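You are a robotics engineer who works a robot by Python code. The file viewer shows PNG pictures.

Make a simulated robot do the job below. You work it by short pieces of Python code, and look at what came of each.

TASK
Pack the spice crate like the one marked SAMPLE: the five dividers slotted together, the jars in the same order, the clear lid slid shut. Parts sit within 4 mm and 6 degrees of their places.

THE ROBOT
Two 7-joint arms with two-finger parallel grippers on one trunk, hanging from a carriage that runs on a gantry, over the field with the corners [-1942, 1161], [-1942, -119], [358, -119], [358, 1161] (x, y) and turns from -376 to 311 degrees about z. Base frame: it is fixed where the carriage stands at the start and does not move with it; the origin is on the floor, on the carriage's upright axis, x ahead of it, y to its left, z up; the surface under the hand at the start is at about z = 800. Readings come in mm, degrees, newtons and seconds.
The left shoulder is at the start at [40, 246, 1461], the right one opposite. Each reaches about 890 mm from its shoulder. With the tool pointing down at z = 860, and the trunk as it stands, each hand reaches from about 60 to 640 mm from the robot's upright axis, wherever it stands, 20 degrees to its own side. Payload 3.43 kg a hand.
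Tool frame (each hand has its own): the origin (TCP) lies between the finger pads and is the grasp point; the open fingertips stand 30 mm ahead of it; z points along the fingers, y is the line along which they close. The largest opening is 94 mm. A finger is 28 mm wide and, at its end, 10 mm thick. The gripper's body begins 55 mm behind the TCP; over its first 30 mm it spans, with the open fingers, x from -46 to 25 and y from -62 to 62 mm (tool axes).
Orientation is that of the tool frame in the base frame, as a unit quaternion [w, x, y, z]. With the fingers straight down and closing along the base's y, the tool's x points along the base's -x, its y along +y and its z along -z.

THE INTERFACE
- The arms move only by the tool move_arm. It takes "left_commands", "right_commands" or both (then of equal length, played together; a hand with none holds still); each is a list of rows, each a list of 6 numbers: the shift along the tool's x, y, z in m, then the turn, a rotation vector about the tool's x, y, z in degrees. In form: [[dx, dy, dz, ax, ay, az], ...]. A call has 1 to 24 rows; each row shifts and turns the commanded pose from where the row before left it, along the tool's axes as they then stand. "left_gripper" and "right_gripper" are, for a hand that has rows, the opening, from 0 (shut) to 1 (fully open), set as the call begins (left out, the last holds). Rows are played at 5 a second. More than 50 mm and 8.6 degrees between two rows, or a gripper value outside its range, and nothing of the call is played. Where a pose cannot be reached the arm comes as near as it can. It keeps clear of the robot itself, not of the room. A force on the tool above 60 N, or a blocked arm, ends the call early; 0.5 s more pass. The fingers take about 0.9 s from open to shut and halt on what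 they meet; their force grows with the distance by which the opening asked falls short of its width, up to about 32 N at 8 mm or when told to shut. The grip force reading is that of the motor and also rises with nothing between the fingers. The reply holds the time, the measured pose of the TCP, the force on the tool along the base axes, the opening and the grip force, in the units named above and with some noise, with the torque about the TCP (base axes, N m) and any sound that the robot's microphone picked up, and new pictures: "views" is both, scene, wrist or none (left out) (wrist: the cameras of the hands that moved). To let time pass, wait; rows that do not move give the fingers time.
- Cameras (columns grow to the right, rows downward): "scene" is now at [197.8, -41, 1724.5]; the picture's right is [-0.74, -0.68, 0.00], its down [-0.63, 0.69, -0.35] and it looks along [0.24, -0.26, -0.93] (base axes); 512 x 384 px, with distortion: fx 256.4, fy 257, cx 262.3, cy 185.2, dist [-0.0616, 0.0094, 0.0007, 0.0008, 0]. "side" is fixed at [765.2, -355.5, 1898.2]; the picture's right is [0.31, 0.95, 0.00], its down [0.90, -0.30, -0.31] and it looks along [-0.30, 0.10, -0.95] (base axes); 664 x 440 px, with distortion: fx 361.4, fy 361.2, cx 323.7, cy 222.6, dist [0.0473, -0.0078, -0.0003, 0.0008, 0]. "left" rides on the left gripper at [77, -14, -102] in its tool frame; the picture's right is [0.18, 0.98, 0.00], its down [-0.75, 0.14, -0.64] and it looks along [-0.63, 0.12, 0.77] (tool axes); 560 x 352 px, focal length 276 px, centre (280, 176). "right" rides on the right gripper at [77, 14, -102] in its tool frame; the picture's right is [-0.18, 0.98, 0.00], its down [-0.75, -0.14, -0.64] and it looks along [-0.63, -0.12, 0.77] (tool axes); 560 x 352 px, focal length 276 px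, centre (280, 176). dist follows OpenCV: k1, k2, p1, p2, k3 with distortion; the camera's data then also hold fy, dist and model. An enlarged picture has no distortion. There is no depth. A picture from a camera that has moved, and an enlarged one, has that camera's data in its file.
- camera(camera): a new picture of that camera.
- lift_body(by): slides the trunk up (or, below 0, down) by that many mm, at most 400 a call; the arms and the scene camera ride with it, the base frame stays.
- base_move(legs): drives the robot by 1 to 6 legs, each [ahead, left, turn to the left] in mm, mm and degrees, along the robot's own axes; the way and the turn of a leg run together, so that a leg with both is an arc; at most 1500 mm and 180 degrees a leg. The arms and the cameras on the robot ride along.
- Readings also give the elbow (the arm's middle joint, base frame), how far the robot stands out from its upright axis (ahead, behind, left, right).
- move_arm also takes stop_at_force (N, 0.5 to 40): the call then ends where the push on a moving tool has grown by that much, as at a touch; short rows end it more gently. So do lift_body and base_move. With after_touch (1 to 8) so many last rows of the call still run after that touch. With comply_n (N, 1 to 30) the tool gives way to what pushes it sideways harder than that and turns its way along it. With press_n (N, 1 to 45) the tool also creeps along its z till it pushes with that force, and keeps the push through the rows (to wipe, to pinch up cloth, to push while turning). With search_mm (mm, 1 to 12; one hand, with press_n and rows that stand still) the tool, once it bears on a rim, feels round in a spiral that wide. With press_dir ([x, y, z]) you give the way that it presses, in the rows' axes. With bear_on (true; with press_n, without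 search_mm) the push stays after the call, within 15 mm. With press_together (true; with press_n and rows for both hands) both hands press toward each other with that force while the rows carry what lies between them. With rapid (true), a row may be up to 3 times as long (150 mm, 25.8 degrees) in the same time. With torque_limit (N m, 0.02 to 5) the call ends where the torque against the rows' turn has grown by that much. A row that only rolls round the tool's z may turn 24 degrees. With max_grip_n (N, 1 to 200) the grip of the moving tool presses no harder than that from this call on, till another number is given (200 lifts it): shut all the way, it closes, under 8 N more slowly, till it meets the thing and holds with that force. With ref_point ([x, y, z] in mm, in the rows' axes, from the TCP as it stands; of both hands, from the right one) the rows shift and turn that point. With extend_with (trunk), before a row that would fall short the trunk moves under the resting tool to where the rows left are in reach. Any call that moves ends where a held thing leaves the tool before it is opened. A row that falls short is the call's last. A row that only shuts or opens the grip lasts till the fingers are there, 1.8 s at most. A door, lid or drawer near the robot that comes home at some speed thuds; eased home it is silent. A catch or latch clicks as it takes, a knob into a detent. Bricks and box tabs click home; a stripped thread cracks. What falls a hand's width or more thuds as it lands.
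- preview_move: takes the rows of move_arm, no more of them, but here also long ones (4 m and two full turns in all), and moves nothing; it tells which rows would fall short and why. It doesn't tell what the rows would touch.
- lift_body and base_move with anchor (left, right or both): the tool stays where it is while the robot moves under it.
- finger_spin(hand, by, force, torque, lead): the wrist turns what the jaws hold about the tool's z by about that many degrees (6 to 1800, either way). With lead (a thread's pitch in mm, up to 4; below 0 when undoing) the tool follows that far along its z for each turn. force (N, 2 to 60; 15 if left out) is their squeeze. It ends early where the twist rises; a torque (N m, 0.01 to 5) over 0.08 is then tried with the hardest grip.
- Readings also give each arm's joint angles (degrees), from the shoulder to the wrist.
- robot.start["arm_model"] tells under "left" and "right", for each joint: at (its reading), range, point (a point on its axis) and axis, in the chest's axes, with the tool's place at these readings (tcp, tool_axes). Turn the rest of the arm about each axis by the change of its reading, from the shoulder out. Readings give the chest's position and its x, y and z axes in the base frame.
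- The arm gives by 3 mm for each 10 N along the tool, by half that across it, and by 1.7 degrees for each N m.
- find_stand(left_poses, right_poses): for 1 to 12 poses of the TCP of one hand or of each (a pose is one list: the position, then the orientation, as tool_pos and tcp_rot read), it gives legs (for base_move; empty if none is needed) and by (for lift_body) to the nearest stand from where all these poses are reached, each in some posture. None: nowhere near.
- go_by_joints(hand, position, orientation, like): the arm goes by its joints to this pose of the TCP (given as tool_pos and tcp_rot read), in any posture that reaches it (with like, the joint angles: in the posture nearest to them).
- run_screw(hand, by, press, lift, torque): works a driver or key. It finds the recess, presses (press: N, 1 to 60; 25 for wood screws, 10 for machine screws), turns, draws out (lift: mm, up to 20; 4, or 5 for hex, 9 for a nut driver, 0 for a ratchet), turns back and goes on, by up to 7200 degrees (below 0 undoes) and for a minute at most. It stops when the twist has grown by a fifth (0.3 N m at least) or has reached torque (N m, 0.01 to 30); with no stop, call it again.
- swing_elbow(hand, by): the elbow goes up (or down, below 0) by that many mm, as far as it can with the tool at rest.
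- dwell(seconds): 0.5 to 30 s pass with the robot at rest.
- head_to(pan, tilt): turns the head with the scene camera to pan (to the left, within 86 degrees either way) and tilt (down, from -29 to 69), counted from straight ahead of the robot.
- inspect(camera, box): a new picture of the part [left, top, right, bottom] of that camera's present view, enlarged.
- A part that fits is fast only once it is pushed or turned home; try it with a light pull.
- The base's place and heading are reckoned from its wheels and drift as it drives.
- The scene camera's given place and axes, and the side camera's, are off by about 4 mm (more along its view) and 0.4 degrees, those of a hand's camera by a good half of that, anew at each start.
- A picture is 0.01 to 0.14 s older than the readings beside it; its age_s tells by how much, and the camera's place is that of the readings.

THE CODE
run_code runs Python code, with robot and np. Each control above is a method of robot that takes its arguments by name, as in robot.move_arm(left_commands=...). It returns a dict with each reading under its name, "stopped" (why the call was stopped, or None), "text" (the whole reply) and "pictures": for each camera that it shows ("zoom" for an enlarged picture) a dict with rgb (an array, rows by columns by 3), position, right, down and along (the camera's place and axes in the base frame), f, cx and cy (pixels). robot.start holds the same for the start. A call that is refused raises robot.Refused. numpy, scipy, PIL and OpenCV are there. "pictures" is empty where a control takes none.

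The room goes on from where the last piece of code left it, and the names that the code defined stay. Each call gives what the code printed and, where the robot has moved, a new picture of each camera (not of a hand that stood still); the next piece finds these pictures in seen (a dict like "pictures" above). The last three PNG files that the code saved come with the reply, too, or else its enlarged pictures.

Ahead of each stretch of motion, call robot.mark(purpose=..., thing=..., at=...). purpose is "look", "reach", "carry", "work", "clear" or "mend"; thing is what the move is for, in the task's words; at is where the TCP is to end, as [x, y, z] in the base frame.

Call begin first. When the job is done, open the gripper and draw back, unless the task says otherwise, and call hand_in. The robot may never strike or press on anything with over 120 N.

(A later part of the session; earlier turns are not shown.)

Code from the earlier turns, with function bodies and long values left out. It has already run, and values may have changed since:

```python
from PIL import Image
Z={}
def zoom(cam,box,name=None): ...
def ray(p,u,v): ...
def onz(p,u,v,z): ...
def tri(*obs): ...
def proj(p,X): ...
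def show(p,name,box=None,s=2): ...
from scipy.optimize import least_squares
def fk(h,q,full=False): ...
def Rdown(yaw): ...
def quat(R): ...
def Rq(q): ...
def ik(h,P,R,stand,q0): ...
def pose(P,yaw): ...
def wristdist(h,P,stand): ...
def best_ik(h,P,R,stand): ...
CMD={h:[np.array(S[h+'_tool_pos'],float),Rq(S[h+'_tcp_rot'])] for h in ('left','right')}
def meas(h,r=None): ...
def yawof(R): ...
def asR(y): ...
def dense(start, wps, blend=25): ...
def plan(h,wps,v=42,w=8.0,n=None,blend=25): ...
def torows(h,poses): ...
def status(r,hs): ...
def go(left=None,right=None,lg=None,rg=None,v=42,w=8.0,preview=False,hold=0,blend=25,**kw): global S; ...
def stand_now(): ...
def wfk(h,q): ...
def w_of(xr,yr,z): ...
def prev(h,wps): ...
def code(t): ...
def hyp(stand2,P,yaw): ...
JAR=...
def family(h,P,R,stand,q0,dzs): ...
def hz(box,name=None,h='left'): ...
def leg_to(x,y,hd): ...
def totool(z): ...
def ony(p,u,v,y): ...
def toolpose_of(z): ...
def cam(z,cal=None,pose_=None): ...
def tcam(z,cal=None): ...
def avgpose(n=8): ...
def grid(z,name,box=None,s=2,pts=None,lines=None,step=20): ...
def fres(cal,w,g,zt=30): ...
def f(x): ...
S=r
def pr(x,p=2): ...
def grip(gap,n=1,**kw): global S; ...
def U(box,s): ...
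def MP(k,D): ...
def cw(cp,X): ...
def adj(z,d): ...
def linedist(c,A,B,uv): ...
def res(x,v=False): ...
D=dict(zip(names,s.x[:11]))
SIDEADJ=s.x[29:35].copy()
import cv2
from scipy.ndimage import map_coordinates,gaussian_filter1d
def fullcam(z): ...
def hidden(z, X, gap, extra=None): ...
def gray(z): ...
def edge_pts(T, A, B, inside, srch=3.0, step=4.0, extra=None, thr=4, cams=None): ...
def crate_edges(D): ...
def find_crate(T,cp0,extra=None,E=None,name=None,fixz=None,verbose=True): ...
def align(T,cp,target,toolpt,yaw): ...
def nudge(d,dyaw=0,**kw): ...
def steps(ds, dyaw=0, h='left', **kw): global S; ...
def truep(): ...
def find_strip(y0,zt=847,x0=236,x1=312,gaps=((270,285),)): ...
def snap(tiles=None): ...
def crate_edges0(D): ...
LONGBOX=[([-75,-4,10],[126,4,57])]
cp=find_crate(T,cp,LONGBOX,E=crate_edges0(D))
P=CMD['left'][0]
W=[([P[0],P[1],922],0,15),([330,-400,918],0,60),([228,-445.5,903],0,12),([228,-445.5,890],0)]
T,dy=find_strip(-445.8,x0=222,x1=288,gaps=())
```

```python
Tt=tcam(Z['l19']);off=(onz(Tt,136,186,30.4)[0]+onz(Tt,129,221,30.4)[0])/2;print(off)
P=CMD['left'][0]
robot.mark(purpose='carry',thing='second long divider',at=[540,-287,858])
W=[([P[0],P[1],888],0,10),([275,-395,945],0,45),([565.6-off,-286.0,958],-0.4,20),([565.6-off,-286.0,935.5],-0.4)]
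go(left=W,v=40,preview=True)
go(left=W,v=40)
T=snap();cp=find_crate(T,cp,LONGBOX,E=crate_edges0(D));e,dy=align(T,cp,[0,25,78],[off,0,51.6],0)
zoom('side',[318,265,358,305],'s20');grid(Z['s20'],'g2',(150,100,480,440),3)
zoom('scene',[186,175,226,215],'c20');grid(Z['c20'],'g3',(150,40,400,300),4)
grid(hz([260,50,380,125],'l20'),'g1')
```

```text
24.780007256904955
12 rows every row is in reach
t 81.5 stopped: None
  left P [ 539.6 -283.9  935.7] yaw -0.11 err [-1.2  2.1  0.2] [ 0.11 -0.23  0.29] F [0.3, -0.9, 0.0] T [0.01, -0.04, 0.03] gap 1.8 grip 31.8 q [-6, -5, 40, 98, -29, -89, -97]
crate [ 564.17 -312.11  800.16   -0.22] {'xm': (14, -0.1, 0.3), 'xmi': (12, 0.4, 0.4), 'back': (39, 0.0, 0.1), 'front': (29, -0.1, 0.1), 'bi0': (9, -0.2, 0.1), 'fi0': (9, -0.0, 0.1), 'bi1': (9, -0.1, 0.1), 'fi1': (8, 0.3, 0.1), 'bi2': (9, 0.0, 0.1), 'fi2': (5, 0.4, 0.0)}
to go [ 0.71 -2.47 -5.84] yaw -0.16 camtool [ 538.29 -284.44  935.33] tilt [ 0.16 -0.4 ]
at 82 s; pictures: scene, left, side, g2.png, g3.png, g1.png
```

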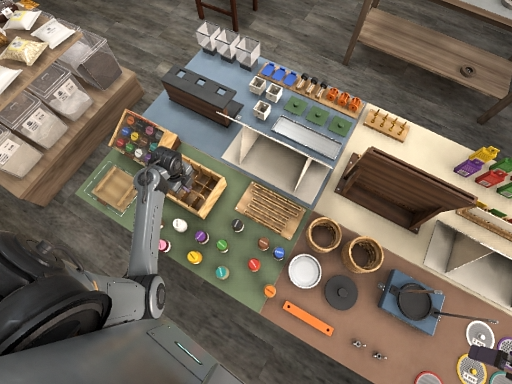

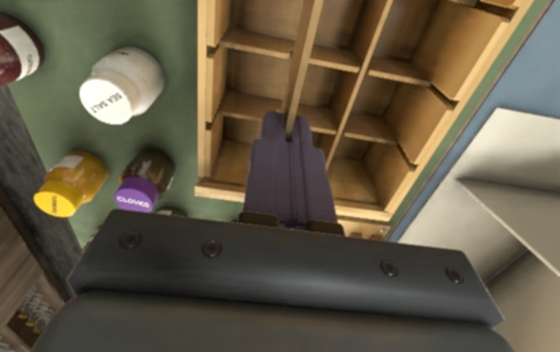

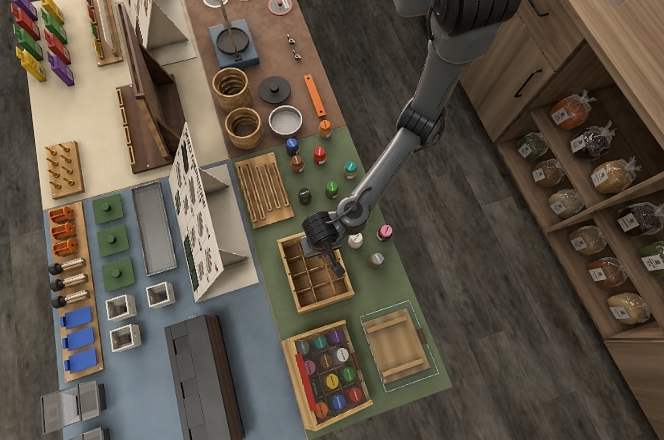

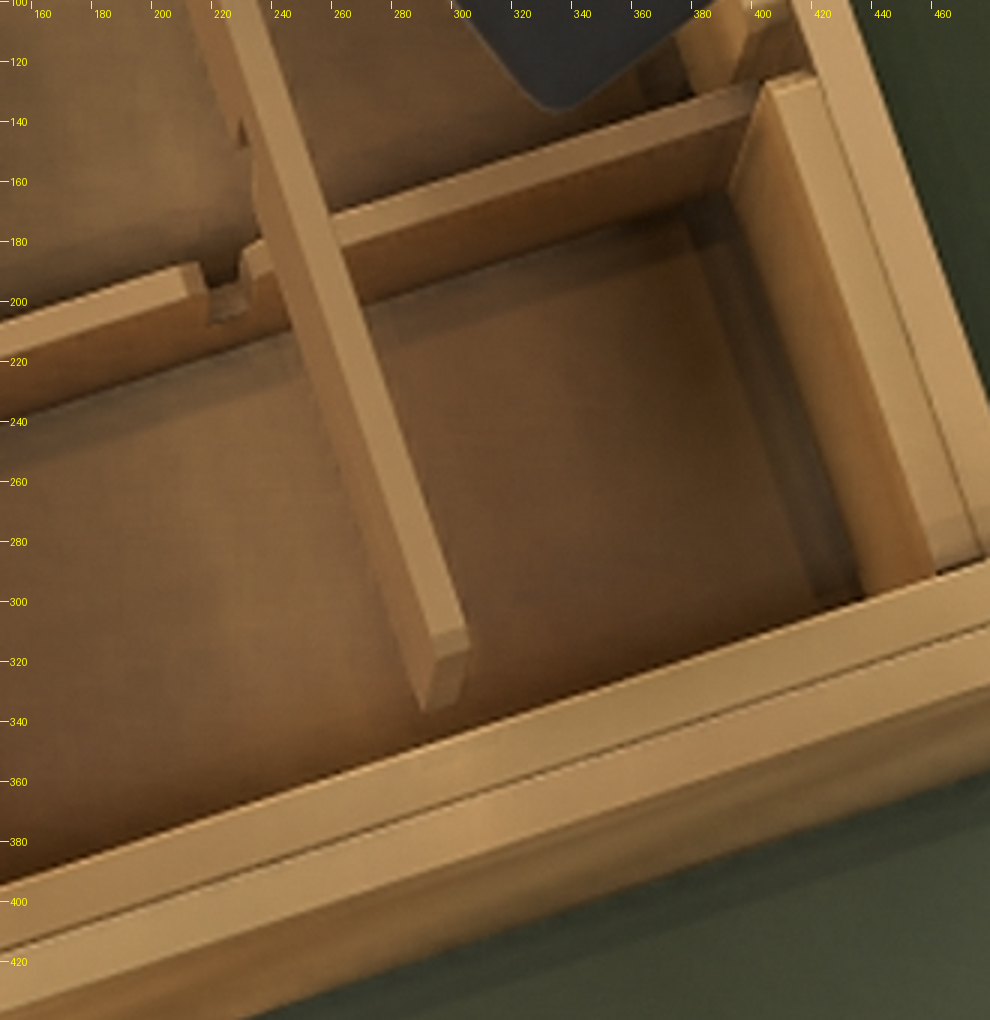

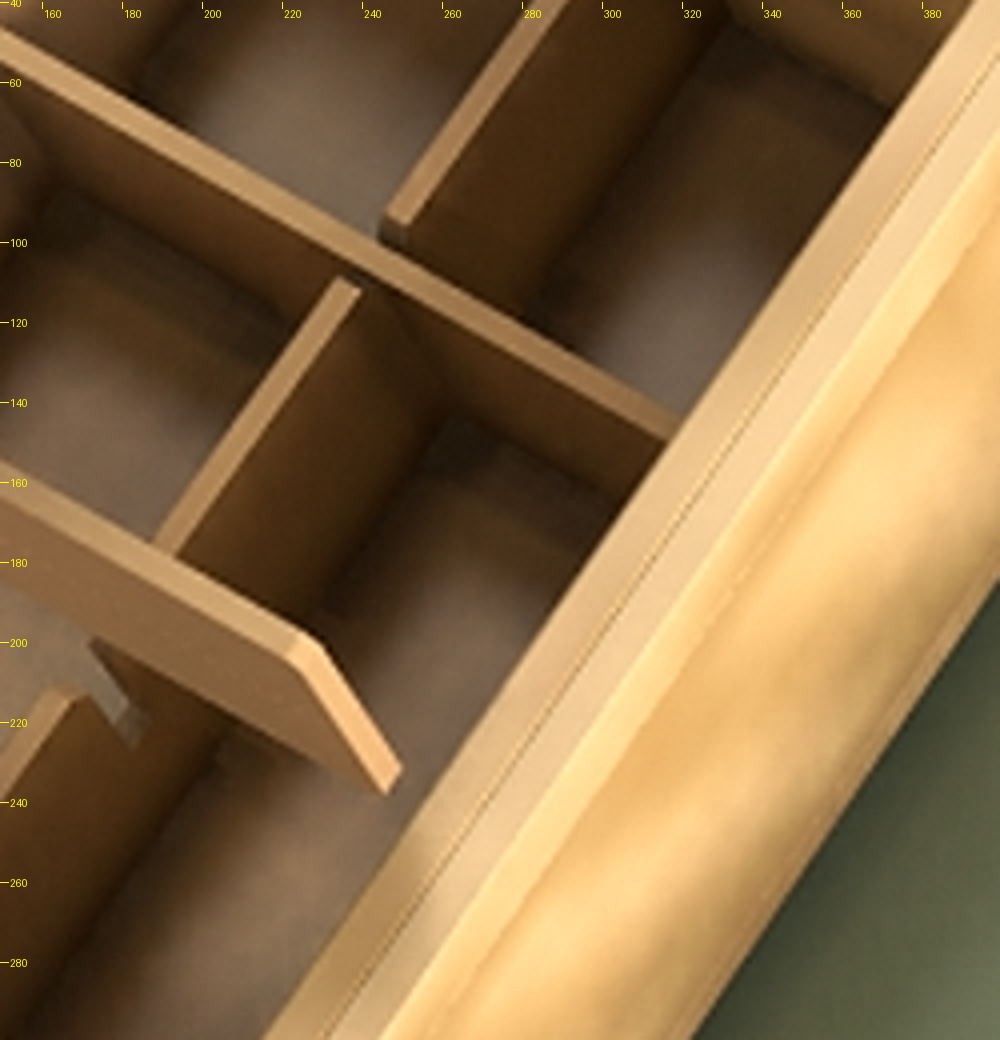

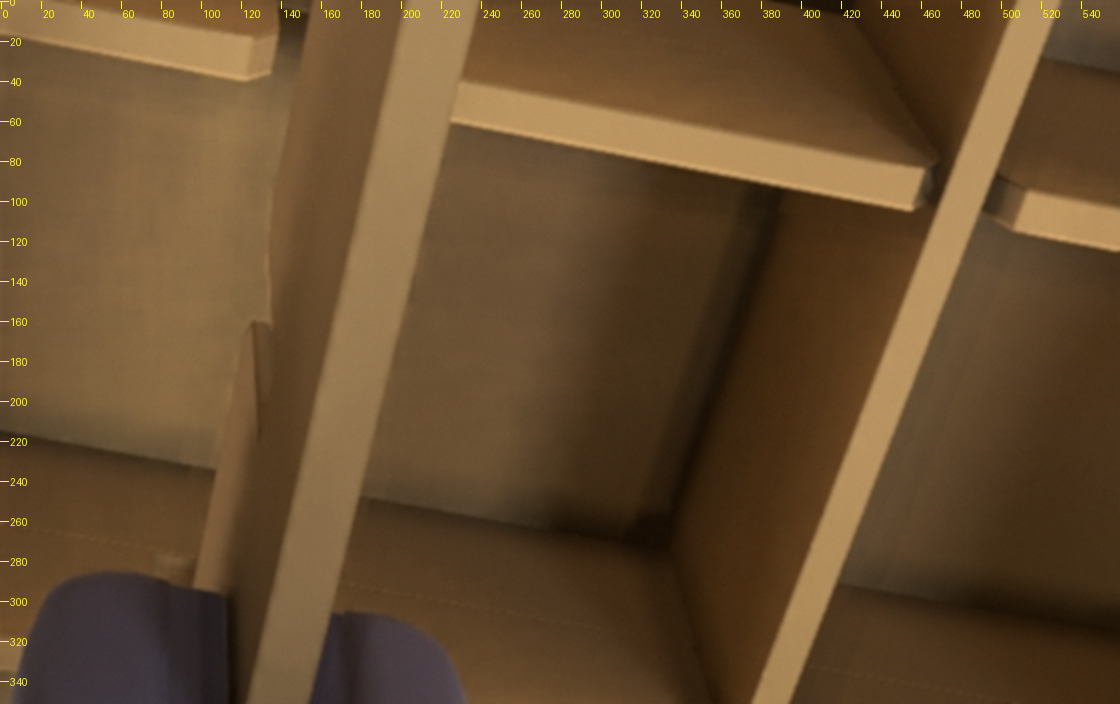

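```python
u=U((150,100),3);c=adj(Z['s20'],SIDEADJ);a=onz(c,*u(440,706),877.7+8);w1,w2=onz(c,*u(0,886),877.7),onz(c,*u(990,558),877.7);g1=np.interp(a[1],[w1[1],w2[1]],[w1[0],w2[0]])-a[0]
print(a,onz(c,*u(180,280),846),'gap +x',g1)
u=U((150,40),4);c=Z['c20'];a=onz(c,*u(394,782),877.7+7);w1,w2=onz(c,*u(975,0),877.7),onz(c,*u(262,1038),877.7);g2=a[0]-np.interp(a[1],[w1[1],w2[1]],[w1[0],w2[0]]);print('gap -x',g2)
robot.mark(purpose='work',thing='second long divider',at=[540,-287,858])
dx=(e[0]+(g1-g2)/2)/2;print(dx)
steps([[dx*.6,-1.3,-1.5],[dx*.4,-0.7,-1.0]],dyaw=-0.1)
T=snap();cp=find_crate(T,cp,LONGBOX,E=crate_edges0(D));e,dy=align(T,cp,[0,25,78],[off,0,51.6],0)
```

```text
[ 662.2 -284.1  885.7] [ 615.8 -291.2  846. ] gap +x 1.8505598229046427
gap -x 1.039048385336173
0.5570758497854627
t 82.1 stopped: None
  left P [ 540.8 -284.9  933.3] yaw -0.11 err [-0.6  3.1  0.3] [ 0.11 -0.23  0.39] F [-0.3, -0.7, 0.4] T [-0.04, -0.02, 0.0] gap 1.8 grip 32.0 q [-6, -4, 40, 97, -29, -89, -97]
crate [ 564.7  -311.96  801.11   -0.26] {'xm': (14, -0.2, 0.1), 'xmi': (11, 0.3, 0.2), 'back': (40, 0.1, 0.2), 'front': (30, -0.1, 0.3), 'bi0': (9, 0.0, 0.0), 'fi0': (9, -0.2, 0.1), 'bi1': (9, -0.0, 0.0), 'fi1': (8, 0.3, 0.1), 'bi2': (9, -0.2, 0.0), 'fi2': (5, 0.6, 0.1)}
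to go [-0.66 -0.33 -3.88] yaw -0.17 camtool [ 540.36 -286.34  934.39] tilt [ 0.08 -0.22]
at 82 s; pictures: scene, side, 729_zoom.png, 730_zoom.png, 731_zoom.png
```

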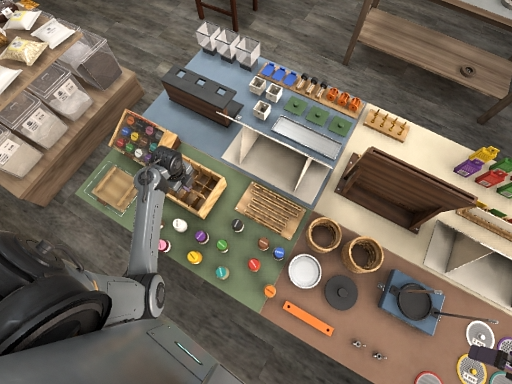

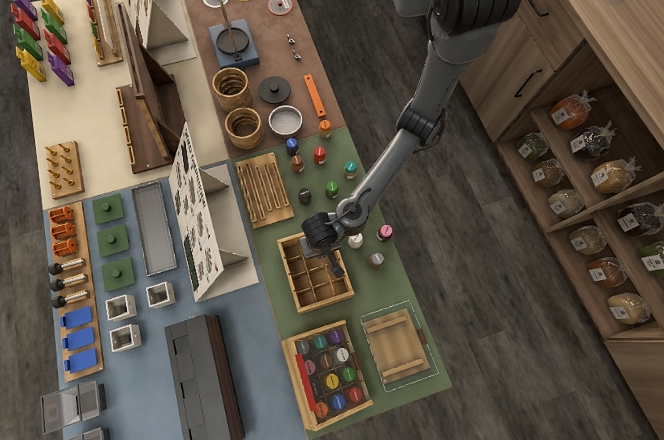

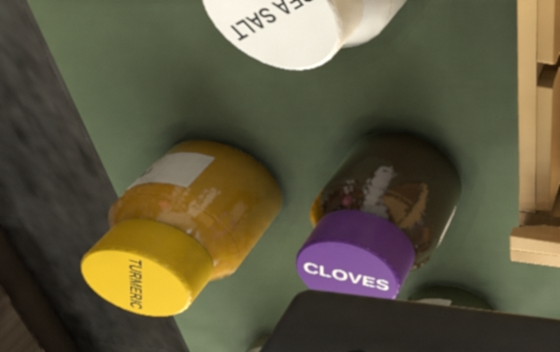

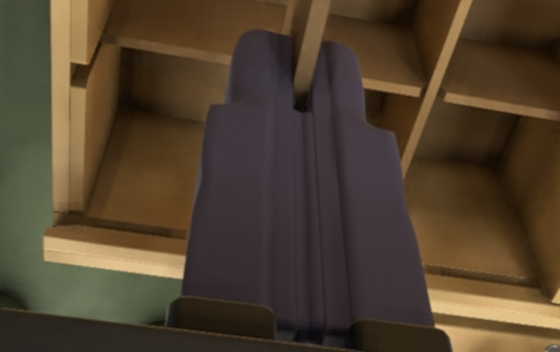

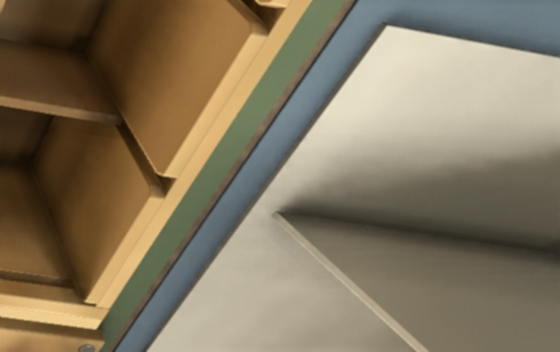

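```python
steps([[-0.6,0,-2.5]]+[[0,0,-3]]*2+[[0,-0.3,-10],[0,0,-10]]+[[0,0,-4]]*3+[[0,0,-10]]*3+[[0,0,-1.5]]*8,dyaw=0,stop_at_force=6)
print(pr(toolpose_of(hz([245,65,345,128],'l21'))[0]))
z=zoom('side',[275,225,365,315],'s21')
```

```text
['time_s: 87.1', "left joints allow a turn about the tool's z of: [170.0, -170.0]", "stopped in row 17 (left hand): the force on the tool changed by as much as was asked; the commanded pose now lies on the row's line, as far along as the tool got"]
t 87.1 stopped: stopped in row 17 (left hand): the force on the tool changed by as much as was asked; the commanded pose now lies on the row's line, as far along as the tool got
  left P [ 542.  -286.6  857. ] yaw -0.46 err [0. 0. 0.] [ 0.11 -0.23  0.04] F [-0.6, 0.6, 0.3] T [-0.02, -0.07, 0.01] gap 1.8 grip 31.8 q [-7, 3, 32, 82, -24, -76, -94]
[ 542.47 -287.25  857.02]
at 87 s; pictures: scene, left, side, 734_zoom.png, 735_zoom.png
```

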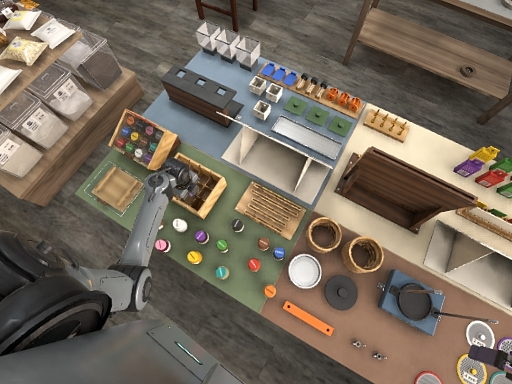

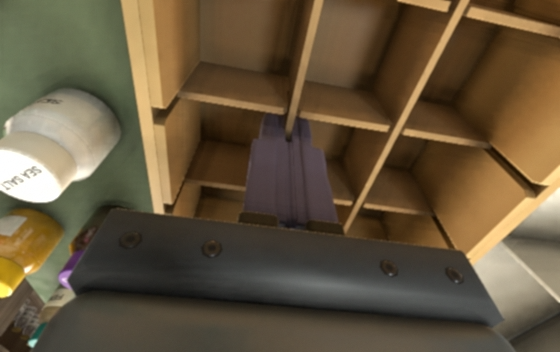

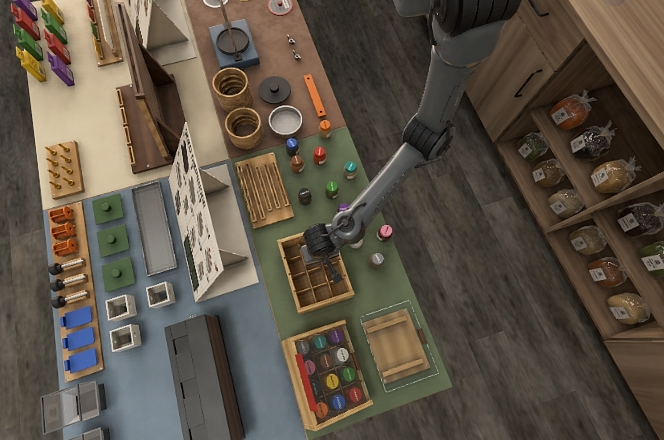

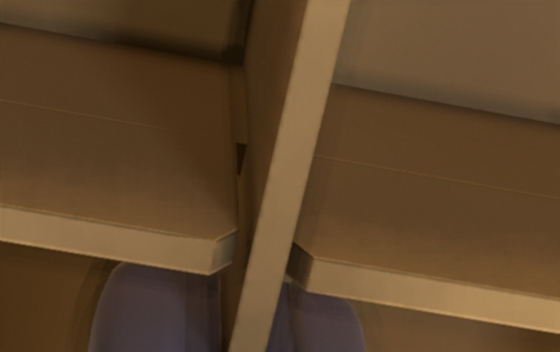

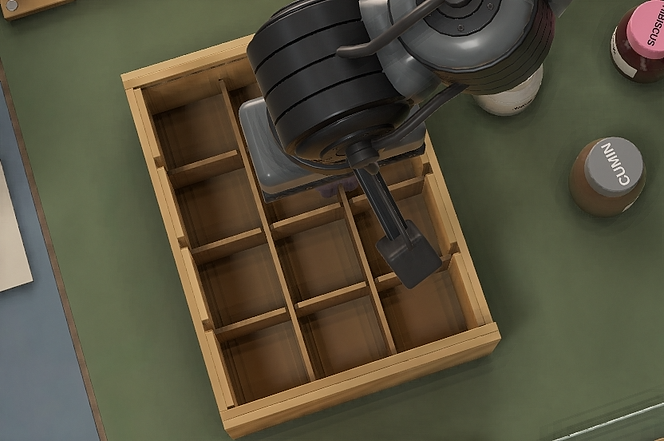

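```python
Z['jT']=T[3];Z['jT0']=T[0]
hz([0,75,210,207],'j21');grid(Z['j21'],'g1',(0,0,360,352),3);grid(Z['jT0'],'g2',(170,80,480,352),3);grid(Z['jT'],'g3',(60,100,480,352),2.6)
```

```text
at 87 s; pictures: g1.png, g2.png, g3.png
```

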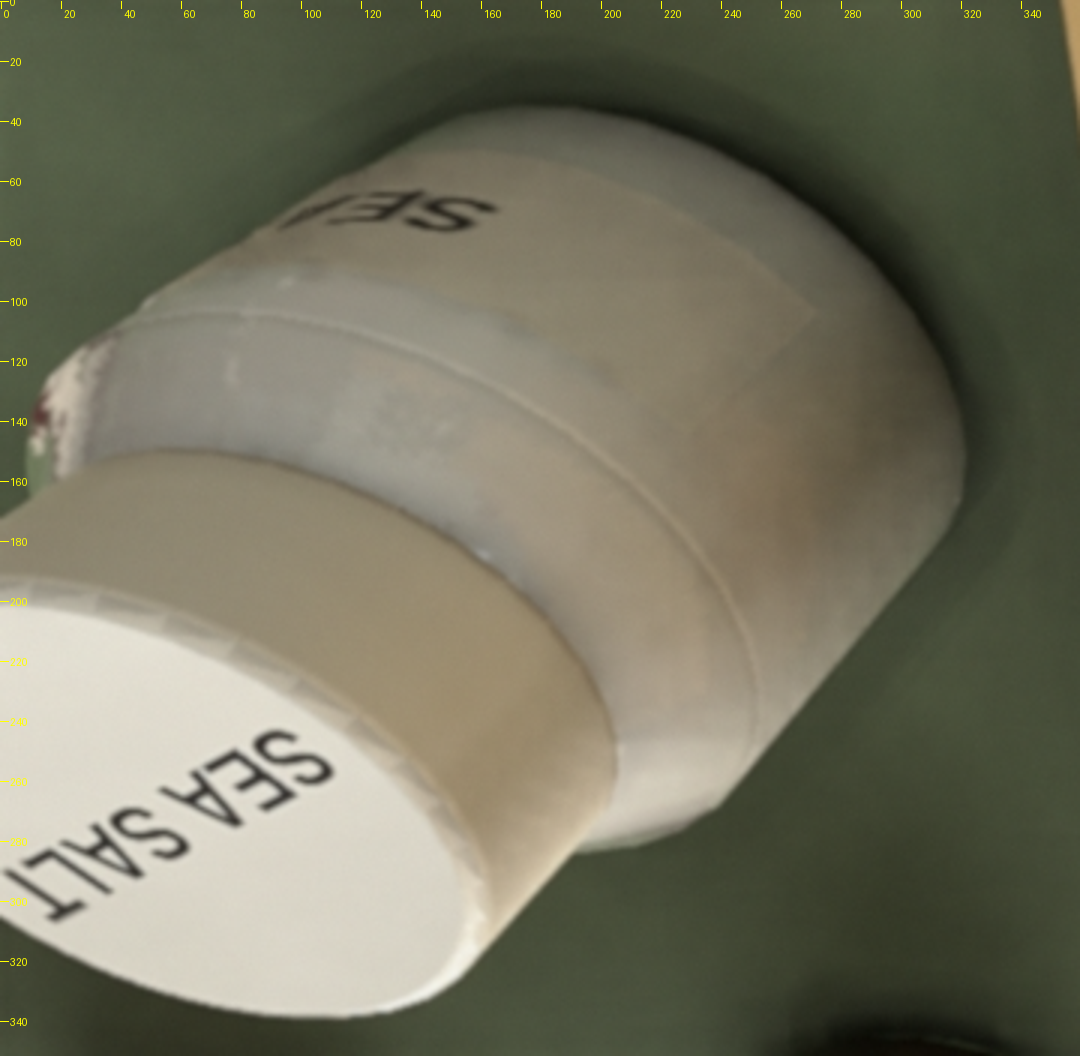

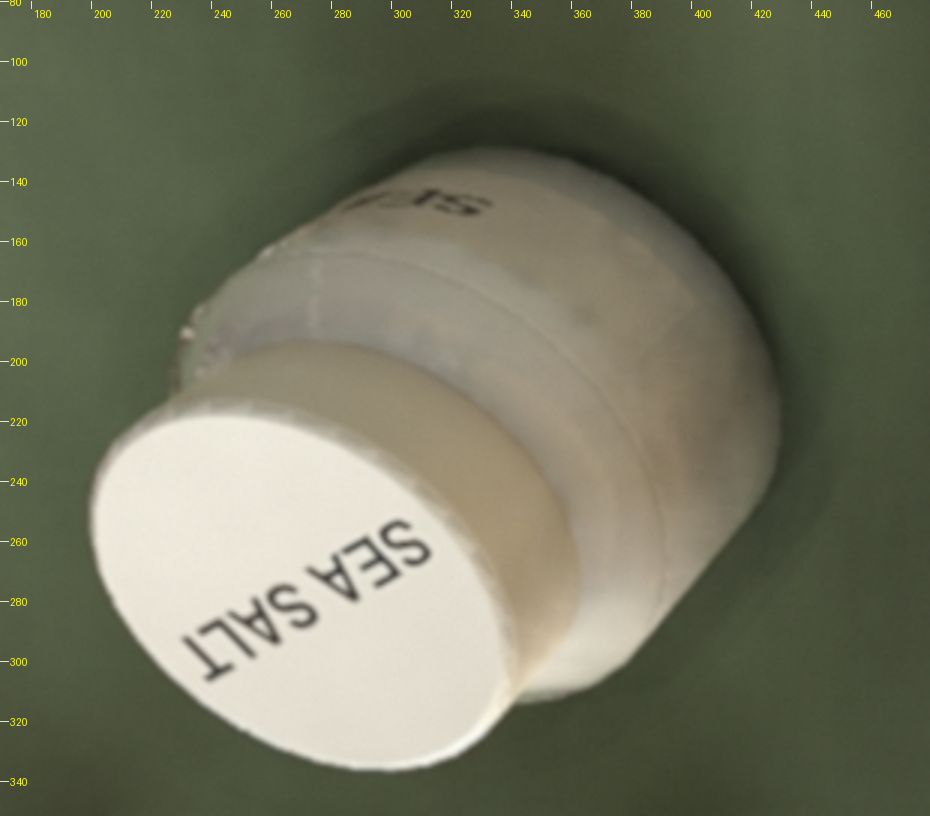

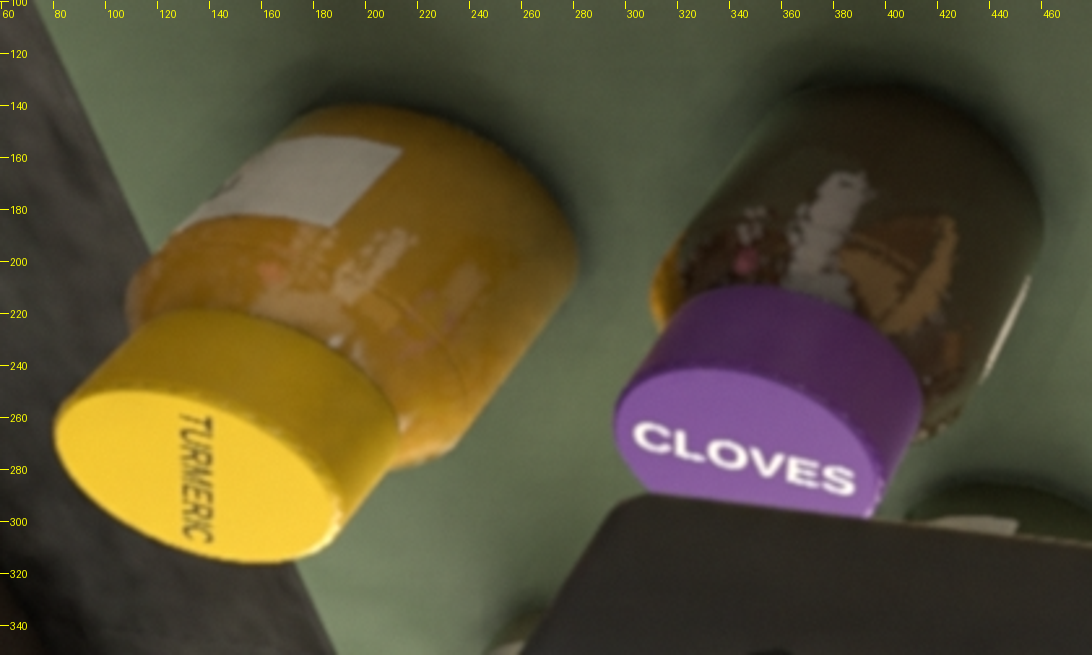

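```python
JO={'j21':(U((0,0),3),dict(top=[(0,603),(150,633),(300,718),(420,830),(465,920),(320,1019),(150,990),(0,917)],cb=[(90,462),(200,451),(350,490),(480,560),(580,665),(617,750)],sh=[(130,322),(250,314),(400,350),(560,425),(690,545),(757,690)],bo=[(470,116),(560,106),(680,128),(800,195),(900,290),(960,410),(960,490)])),
 'jT0':(U((170,80),3),dict(top=[(95,530),(125,452),(220,415),(340,450),(450,540),(503,650),(385,771),(250,735),(140,640)],cb=[(220,358),(310,339),(420,370),(520,455),(579,570)],sh=[(330,255),(430,270),(560,350),(640,460),(666,570)],bo=[(440,155),(500,147),(600,172),(700,250),(765,350),(779,440)]))}
def f(x):
    out=[];G=dict(top=(x[2],x[3]),cb=(x[2]+.8,x[4]),sh=(x[5],x[6]),bo=(x[5]-.2,800.7))
    for j,(n,(u,o)) in enumerate(JO.items()):
        c=cam(Z[n]);c['position']=c['position']+(x[7:10] if j else 0)
        for k,pts in o.items():
            for p in pts: out.append((np.linalg.norm(onz(c,*u(*p),G[k][1])[:2]-x[:2])-G[k][0])/.25)
    return np.r_[out,x[7:10]/1.0]
s=least_squares(f,[515,-163,15,855,843,21,835,0,0,0]);print(pr(s.x),pr(np.sqrt(np.diag(np.linalg.inv(s.jac.T@s.jac)))),pr(s.fun,1))
# finger outline in the tool frame
Tt=tcam(Z['f16'])
def onx(p,u,v,x):
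    o,d=ray(p,u,v);return o+d*(x-o[0])/d[0]
print([pr(onx(Tt,u,v,14),1) for u,v in ((197,60),(163,53),(130,48),(95,57),(75,95),(58,200),(13,203),(0,235),(385,93),(420,97),(470,110),(490,140),(515,268),(560,285))])
```

```text
[ 516.38 -163.78   16.15  857.57  842.26   21.89  834.09    1.56    0.44
   -0.54] [0.19 0.18 0.07 0.19 0.24 0.17 0.16 0.25 0.26 0.51] [ 0.4  0.8 -2.5 -2.1  1.   0.1 -0.4 -1.2  0.3 -0.1 -0.5  0.6 -0.1  0.7
  0.7 -0.2 -1.1  0.9  0.3  0.1 -0.4 -0.4  1.1  0.1 -0.1 -0.2 -0.1 -0.7
 -0.7  0.7 -0.3 -0.4  1.7  1.6  0.  -1.2  2.4  0.9  0.2 -1.9  0.6 -0.8
  0.5  0.3 -0.9  0.2  0.3  0.4  0.5 -1.6 -0.4  0.7  1.6  0.4 -0.5]
['[14.  -8.9 30.1]', '[ 14.  -12.1  30.4]', '[ 14.  -15.2  30.3]', '[ 14.  -18.3  27.3]', '[ 14.  -19.4  19.7]', '[ 14.  -19.3   2.5]', '[ 14.  -22.6   1.1]', '[ 14.  -23.   -3.5]', '[14.   9.  29.8]', '[14.  12.4 30.2]', '[14.  17.2 29.3]', '[14.  18.5 24. ]', '[14. 18.  3.]', '[14.  21.6  1.5]']
at 87 s; pictures: none, as the robot has not moved
```

```python
ZT=857.3
def rectify(c,ctr,z,half=24,res=6):
    g=np.arange(-half,half,1/res)+.5/res;X,Y=np.meshgrid(ctr[0]+g,ctr[1]-g)   # x to the right, y up
    Q=np.stack([X,Y,np.full_like(X,z)],-1)-c['position'];d=Q@c['along']
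    uu=c['f']*(Q@c['right'])/d+c['cx'];vv=c['f']*(Q@c['down'])/d+c['cy']
    return cv2.remap(c['rgb'],uu.astype(np.float32),vv.astype(np.float32),cv2.INTER_CUBIC)
def capfit(c,ctr,z=ZT,r0=16.3,srch=(6,2.5),mask=None,free=False):
    # centre of the cap's top face: first colour change on rays from inside the rim
    ctr=np.array(ctr[:2],float);res=6;half=27
    for sr in srch:
        im=cv2.GaussianBlur(rectify(c,ctr,z,half,res).astype(np.float32),(0,0),1.2);n=im.shape[0];pts=[]
        for a in np.radians(np.arange(0,360,5)):
            rr=np.arange(r0-sr,r0+sr,.1);dx,dy=np.cos(a),np.sin(a)
            if mask is not None and mask(np.array([ctr[0]+r0*dx,ctr[1]+r0*dy,z])): continue
            prof=np.stack([map_coordinates(im[...,k],[n/2-.5-rr*dy*res,n/2-.5+rr*dx*res],order=1) for k in range(3)],1)
            g=np.linalg.norm(gaussian_filter1d(prof,2,axis=0,order=1),axis=1)
            pk=[j for j in range(2,len(g)-2) if g[j]>=g[j-1] and g[j]>g[j+1] and g[j]>max(.45*g.max(),.5)]
            for j in pk: pts.append(ctr+rr[j]*np.array([dx,dy]))
        pts=np.array(pts);best=None
        for ox in np.arange(-sr,sr+.01,.4):
            for oy in np.arange(-sr,sr+.01,.4):
                sc=np.exp(-((np.linalg.norm(pts-ctr-[ox,oy],axis=1)-r0)/.5)**2).sum()
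                if best is None or sc>best[0]: best=(sc,ctr+[ox,oy])
        s=least_squares(lambda x:np.r_[np.linalg.norm(pts-x[:2],axis=1)-x[2],(x[2]-r0)*(0 if free else 3)],np.r_[best[1],r0],loss='cauchy',f_scale=.2);ctr=s.x[:2]
    return ctr,s.x[2],int((abs(s.fun[:-1])<.4).sum())
def textdir(c,ctr,z=ZT,hint=0):
    im=rectify(c,ctr,z,18,8).astype(np.float32);n=im.shape[0];g=(np.arange(n)+.5)/8-18;X,Y=np.meshgrid(g,-g);m=X*X+Y*Y<15**2
    d=np.linalg.norm(im-np.median(im[m],0),axis=2)*m;t=d>.45*np.percentile(d[m],98.5);x,y=X[t],Y[t]
    # the direction in which the letters' band is thinnest
    A=np.arange(0,180,.25);w=[np.diff(np.percentile(-x*np.sin(a)+y*np.cos(a),[2,98]))[0] for a in np.radians(A)]
    w=gaussian_filter1d(np.array(w),6,mode='wrap');a=A[np.argmin(w)]
    return hint+(a-hint+90)%180-90
def montage(ims,name,cols=6,labels=None):
    from PIL import ImageDraw
    h,w=ims[0].shape[:2];M=Image.new('RGB',(w*min(cols,len(ims)),h*-(-len(ims)//cols)));d=ImageDraw.Draw(M)
    for i,im in enumerate(ims):
        M.paste(Image.fromarray(im),(w*(i%cols),h*(i//cols)))
        if labels: d.text((w*(i%cols)+3,h*(i//cols)+3),labels[i],fill=(255,255,0))
    M.save(name+'.png')
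ims=[];lab=[];JP2={};JD={}
c1=Z['c1_jars'];cs=adj(Z['s_jars'],SIDEADJ)
for n,p in JAR.items():
    a,ra,na=capfit(cs,np.array(p)+[2,1],srch=(7,3));b,rb,nb=capfit(c1,p,srch=(8,3));t=textdir(c1,b);t2=textdir(cs,a,hint=t)
    JP2[n]=a;JD[n]=t;print(n,pr(a,1),round(ra,1),na,pr(b,1),round(rb,1),nb,t,t2);ims.append(rectify(c1,b,ZT,22,4));lab.append('%s %.0f'%(n,t))
montage(ims,'g1',6,lab)
```

```text
ginger [ 115.  -130.8] 16.4 68 [ 113.8 -132.6] 16.6 64 -5.25 -5.75
poppy [ 145.9 -256.7] 16.5 60 [ 145.8 -258.4] 16.5 60 14.5 14.0
paprika [ 204.5 -179.7] 16.6 53 [ 204.2 -180.9] 16.0 62 -24.0 -24.25
cinnamon [ 211.  -259.9] 16.4 59 [ 210.7 -261.2] 16.5 45 0.0 0.0
fennel [ 287.3 -101.8] 16.5 53 [ 285.9 -102.2] 16.3 63 -42.25 -43.25
oregano [ 335.4 -181.2] 16.5 53 [ 334.2 -181.5] 16.5 63 -9.0 -9.25
pepper [ 328.5 -270.9] 16.2 48 [ 327.7 -271. ] 16.3 53 -84.75 -85.25
turmeric [401.2 -96. ] 16.5 66 [399.3 -95.9] 16.7 62 -17.0 -17.5
cloves [ 418.3 -168.5] 16.5 57 [ 417.1 -168.2] 16.6 66 80.75 80.25
salt [ 515.9 -164.4] 16.5 59 [ 515.2 -163.7] 16.1 44 -53.75 -54.0
cumin [ 597.3 -127.6] 16.6 64 [ 595.4 -126.1] 16.7 50 7.5 7.25
hibiscus [524.4 -71.8] 16.7 62 [521.7 -71.1] 17.4 59 -42.5 -43.0
at 87 s; pictures: g1.png
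```

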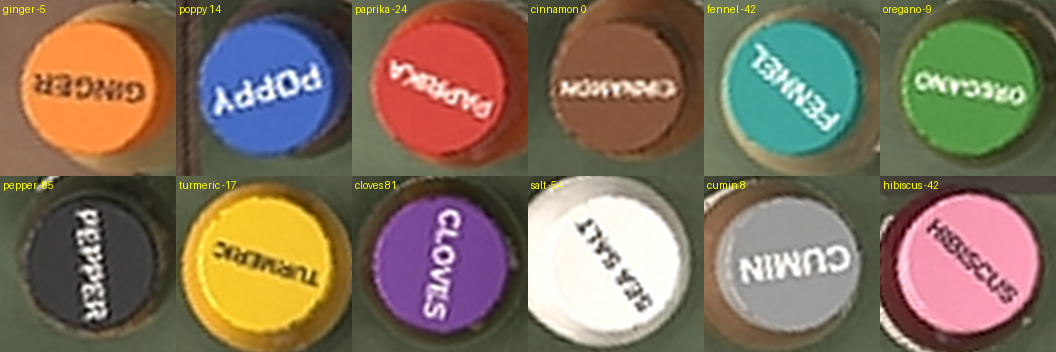

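```python
DIR=dict(ginger=174.5,poppy=194.3,paprika=156,cinnamon=180,fennel=137.3,oregano=171,pepper=275,turmeric=163,cloves=260.5,salt=126,cumin=187.4,hibiscus=317.3)
CELL=dict(paprika=(75,50),oregano=(25,50),salt=(-25,50),cloves=(-75,50),poppy=(75,0),turmeric=(25,0),cinnamon=(-25,0),fennel=(-75,0),ginger=(75,-50),pepper=(25,-50),hibiscus=(-25,-50),cumin=(-75,-50))
CR=np.array([565.0,-311.8,800,-0.3,0,0])
def uv2(a): return np.array([np.cos(np.radians(a)),np.sin(np.radians(a))])
def yawpath(wps,y0):
    # split turns so that they go the way that the numbers say
    out=[];P0=CMD['left'][0]
    for w in wps:
        n=int(abs(w[1]-y0)//150)+1
        for i in range(1,n+1): out.append((P0+(np.array(w[0],float)-P0)*i/n,y0+(w[1]-y0)*i/n)+(tuple(w[2:]) if i==n else ()))
        P0=np.array(w[0],float);y0=w[1]
    return out
def curyaw():
    y=yawof(CMD['left'][1]);return y+360 if y<-100 else y
def jar_try(n,py,o,start=None):
    gy=py-((179.7-DIR[n]+180)%360-180);g=JP2[n]-o*uv2(gy);c=cw(CR,np.r_[CELL[n],0])[:2]-o*uv2(py);P=CMD['left'][0];y0=curyaw()
    L=yawpath([([P[0],P[1],925],y0),(np.r_[g,925],gy),(np.r_[g,877],gy),(np.r_[g,965],gy),(np.r_[c,965],py),(np.r_[c,880],py),(np.r_[c,925],py)],y0)
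    return gy,prev('left',L)
OPT=dict(cumin=[(45,-12.5),(225,12.5)],cloves=[(135,12.5),(-45,-12.5)],paprika=[(45,12.5),(225,-12.5)],ginger=[(135,-12.5),(-45,12.5)],oregano=[(90,0)],salt=[(90,0),(270,0)],pepper=[(90,0),(-90,0)],hibiscus=[(90,0),(-90,0)],poppy=[(0,0),(180,0)],fennel=[(0,0),(180,0)],turmeric=[(90,0),(45,0)],cinnamon=[(90,0),(45,0)])
for n,os_ in OPT.items():
    for py,o in os_:
        gy,t=jar_try(n,py,o);print(n,py,round(gy),t[:130])
```

```text
cumin 45 53 every row is in reach
cumin 225 233 left hand would fall short: row 5, 6 (row 5: the arm would meet the robot's body; short by 11.0 mm and 0.0 degrees; another postur
cloves 135 216 left hand would fall short: row 5, 6 (row 5: the arm would meet the robot's body; short by 22.0 mm and 0.0 degrees; another postur
cloves -45 36 every row is in reach
paprika 45 21 every row is in reach
paprika 225 201 every row is in reach
ginger 135 130 every row is in reach
ginger -45 -50 every row is in reach
oregano 90 81 every row is in reach
salt 90 36 every row is in reach
salt 270 216 left hand would fall short: row 5, 6 (row 5: the arm would meet the robot's body; short by 32.0 mm and 0.0 degrees; another postur
pepper 90 185 every row is in reach
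pepper -90 5 every row is in reach
hibiscus 90 228 left hand would fall short: row 5, 6 (row 5: joint 5, 7 at its end (1 is at the shoulder); short by 18.0 mm and 0.0 degrees; anoth
hibiscus -90 48 every row is in reach
poppy 0 15 every row is in reach
poppy 180 195 every row is in reach
fennel 0 -42 every row is in reach
fennel 180 138 every row is in reach
turmeric 90 73 every row is in reach
turmeric 45 28 every row is in reach
cinnamon 90 90 every row is in reach
cinnamon 45 45 every row is in reach
at 87 s; pictures: scene, side
```

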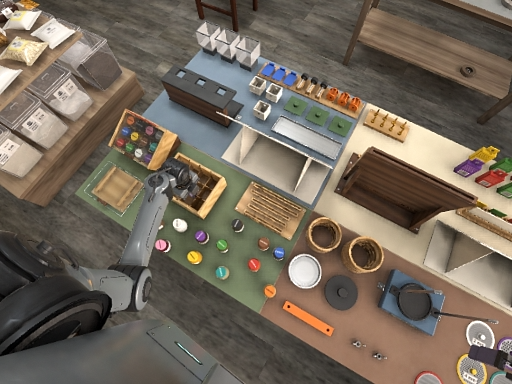

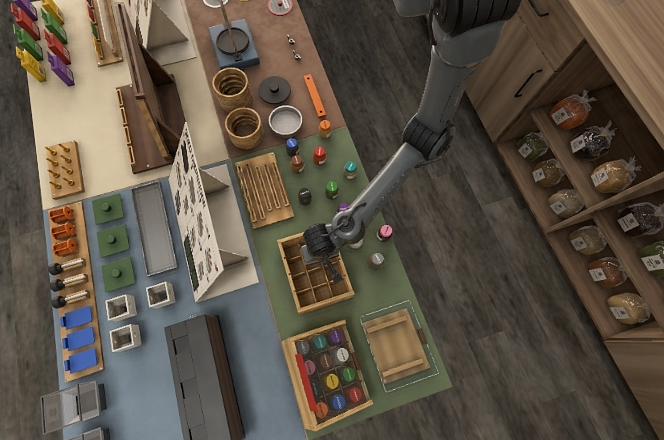

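```python
JOB={}
def jar_approach(n,py,o,gap=None,zpre=903,rise=None):
    gy=py-((179.7-DIR[n]+180)%360-180);g=JP2[n]-o*uv2(gy);P=CMD['left'][0];y0=curyaw()
    JOB.update(n=n,py=py,o=o,gy=gy)
    robot.mark(purpose='reach',thing=n+' jar',at=[g[0],g[1],878])
    W=yawpath([([P[0],P[1],rise or 925],y0,10),(np.r_[g,928],gy,18),(np.r_[g,zpre],gy)],y0)
    t=robot.preview_move(left_commands=torows('left',plan('left',W))[:24])['text']
    if 'every row' not in t: print(t);return False
    go(left=W,lg=gap);return True
def jar_look(ctr,z=ZT,hint=180,name='g1'):
    z0=hz([0,0,560,352]);uv=proj(fullcam(z0),np.r_[ctr[:2],z])
    z1=hz([max(0,uv[0]-85),max(0,uv[1]-53),max(0,uv[0]-85)+170,max(0,uv[1]-53)+107]);c=cam(z1)
    a,r,k=capfit(c,ctr,z,mask=lambda X:hidden(z1,X,z1['gap']+3),free=True,srch=(5,1.5));t=textdir(c,a,z,hint)
    P,R=toolpose_of(z1);loc=R.T@(np.r_[a,z]-P)
    print('cap',pr(a),'r %.2f n %d text %.1f'%(r,k,t),'in tool',pr(loc),'camtool',pr(P),'yaw %.1f'%yawof(R))
    if name: grid(z1,name,pts=[proj(c,np.r_[a+r*uv2(q),z]) for q in range(0,360,15)],lines=[(proj(c,np.r_[a-14*uv2(t),z]),proj(c,np.r_[a+14*uv2(t),z]))],s=1.5)
    return a,t,loc,z1
robot.mark(purpose='clear',thing='second long divider',at=[542,-287,925])
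grip(12)
if jar_approach('cumin',45,-12.5,46): a,t,loc,z1=jar_look(JP2['cumin'],hint=DIR['cumin'])
zoom('side',[275,225,365,315],'s22');grid(Z['s22'],'g2',s=1.5)
```

```text
t 87.8 stopped: None
  left P [ 541.9 -286.7  856.9] yaw -0.46 err [-0.1 -0.1 -0.1] [ 0.11 -0.23  0.04] F [0.7, 1.3, -0.7] T [0.0, 0.02, 0.01] gap 11.7 grip 0.2 q [-7, 3, 32, 82, -24, -76, -94]
t 92.2 stopped: None
  left P [ 602.9 -116.7  902.9] yaw 52.82 err [-2.   0.9 -0.1] [0.05 0.15 0.12] F [-0.2, 0.6, 0.5] T [0.02, -0.01, 0.01] gap 45.9 grip 0.1 q [-43, 35, 22, 98, -59, -41, 23]
cap [ 581.69 -127.43] r 35.67 n 6 text 249.8 in tool [-21.05 -12.43  46.51] camtool [ 604.44 -118.25  903.77] yaw 52.8
at 92 s; pictures: scene, left, side, g1.png, g2.png
```

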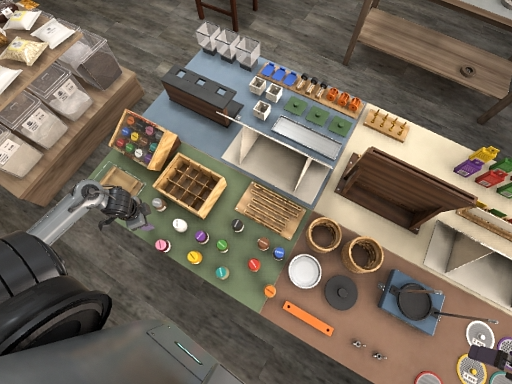

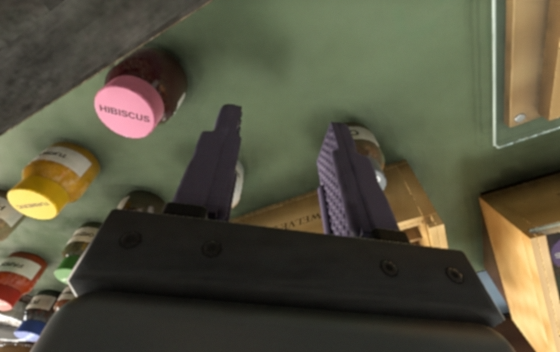

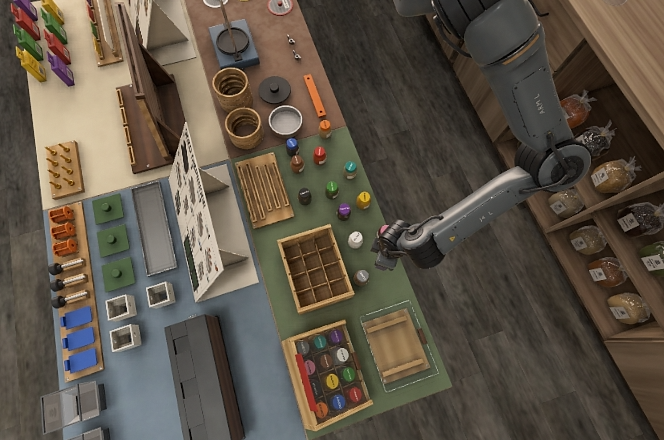

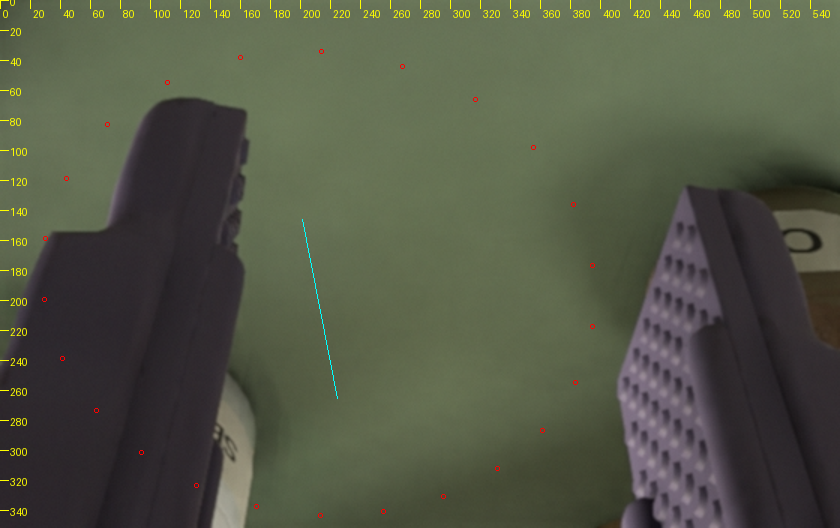

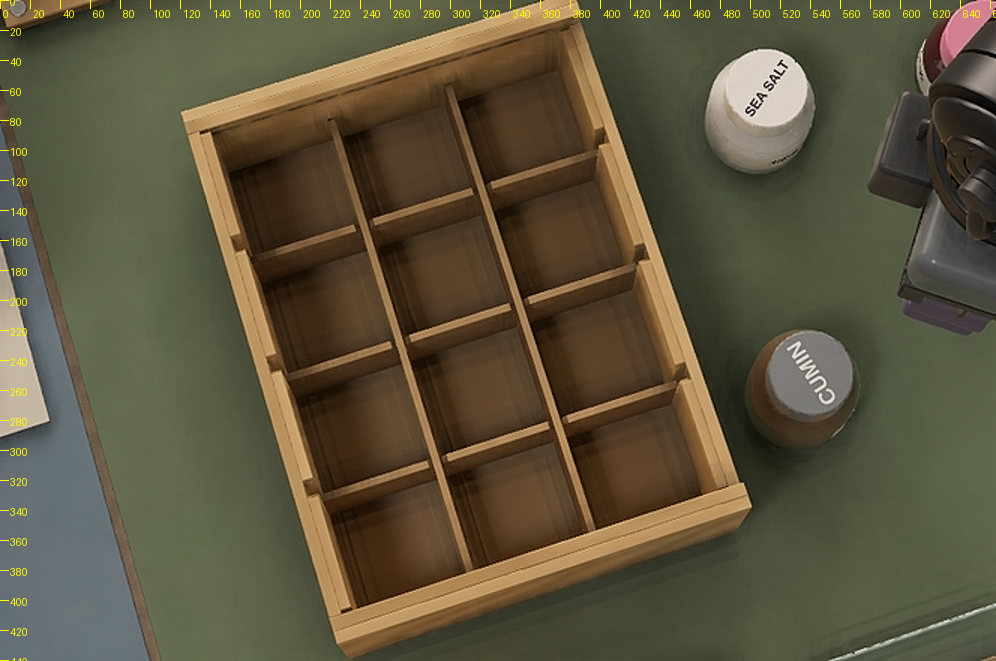

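```python
print(S['text'])
print(len(plan('left',[(CMD['left'][0],52.7)])))
c=adj(Z['s22'],SIDEADJ);g=onz(c,540,250,ZT);print(g,capfit(c,g),textdir(c,capfit(c,g)[0],hint=187))
g=onz(c,511,58,ZT);print('salt',capfit(c,g))
zoom('side',[350,295,450,395],'s22_lid');print(np.abs(Z['s22_lid']['rgb'].astype(int)-Z['s_lid']['rgb']).mean())
z=hz([60,40,200,150],'l22_h');c=cam(z);print('hibiscus',capfit(c,JP2['hibiscus']),JP2['hibiscus'])
zoom('scene',[125,175,215,260],'c22')
```

```text
time_s: 92.2
left_tool_pos: [602.9, -116.7, 902.9]
left_tcp_rot: [-0.001, 0.896, 0.445, -0.001]
left_ft_force: [-0.2, 0.6, 0.5]
left_torque: [0.02, -0.01, 0.01]
left_finger_gap: 45.9
left_grasp_force: 0.1
left_joint angles: [-43.3, 35.2, 21.6, 98.4, -58.9, -41.0, 22.8]
left_elbow: [591.2, 152.0, 1282.4]
right_tool_pos: [-362.2, -227.5, 1186.1]
right_tcp_rot: [0.001, 0.738, 0.675, 0.0]
right_ft_force: [-0.5, 0.3, -0.9]
right_torque: [0.0, 0.0, -0.03]
right_finger_gap: 93.8
right_grasp_force: 0.1
right_joint angles: [-48.9, 94.2, 38.0, 117.6, -79.0, -2.6, 120.2]
right_elbow: [-458.7, 34.6, 1511.4]
left joints allow a turn about the tool's z of: [230.0, -220.0]
trunk travel left (down, up): [-652.0, 129.0]
robot x, y, heading: [131.1, 68.3, -95.1]
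stands out: [398.0, 195.0, 598.0, 654.0]
chest position: [130.7, 70.8, 1500.0]
chest axes: [[-0.089, -0.996, 0.0], [0.996, -0.089, 0.0001], [-0.0001, 0.0, 1.0]]
head pan, tilt: [35.0, 68.8]
1
[ 632.  -188.3  857.3] (array([ 630.9, -187.6]), np.float64(16.50546743660138), 69) 193.5
salt (array([ 515.6, -164.4]), np.float64(16.5754238424913), 64)
2.817514957790345
hibiscus (array([524.1, -72. ]), np.float64(16.32012726075989), 64) [524.4 -71.8]
at 92 s; pictures: 769_zoom.png, 770_zoom.png, 771_zoom.png
```

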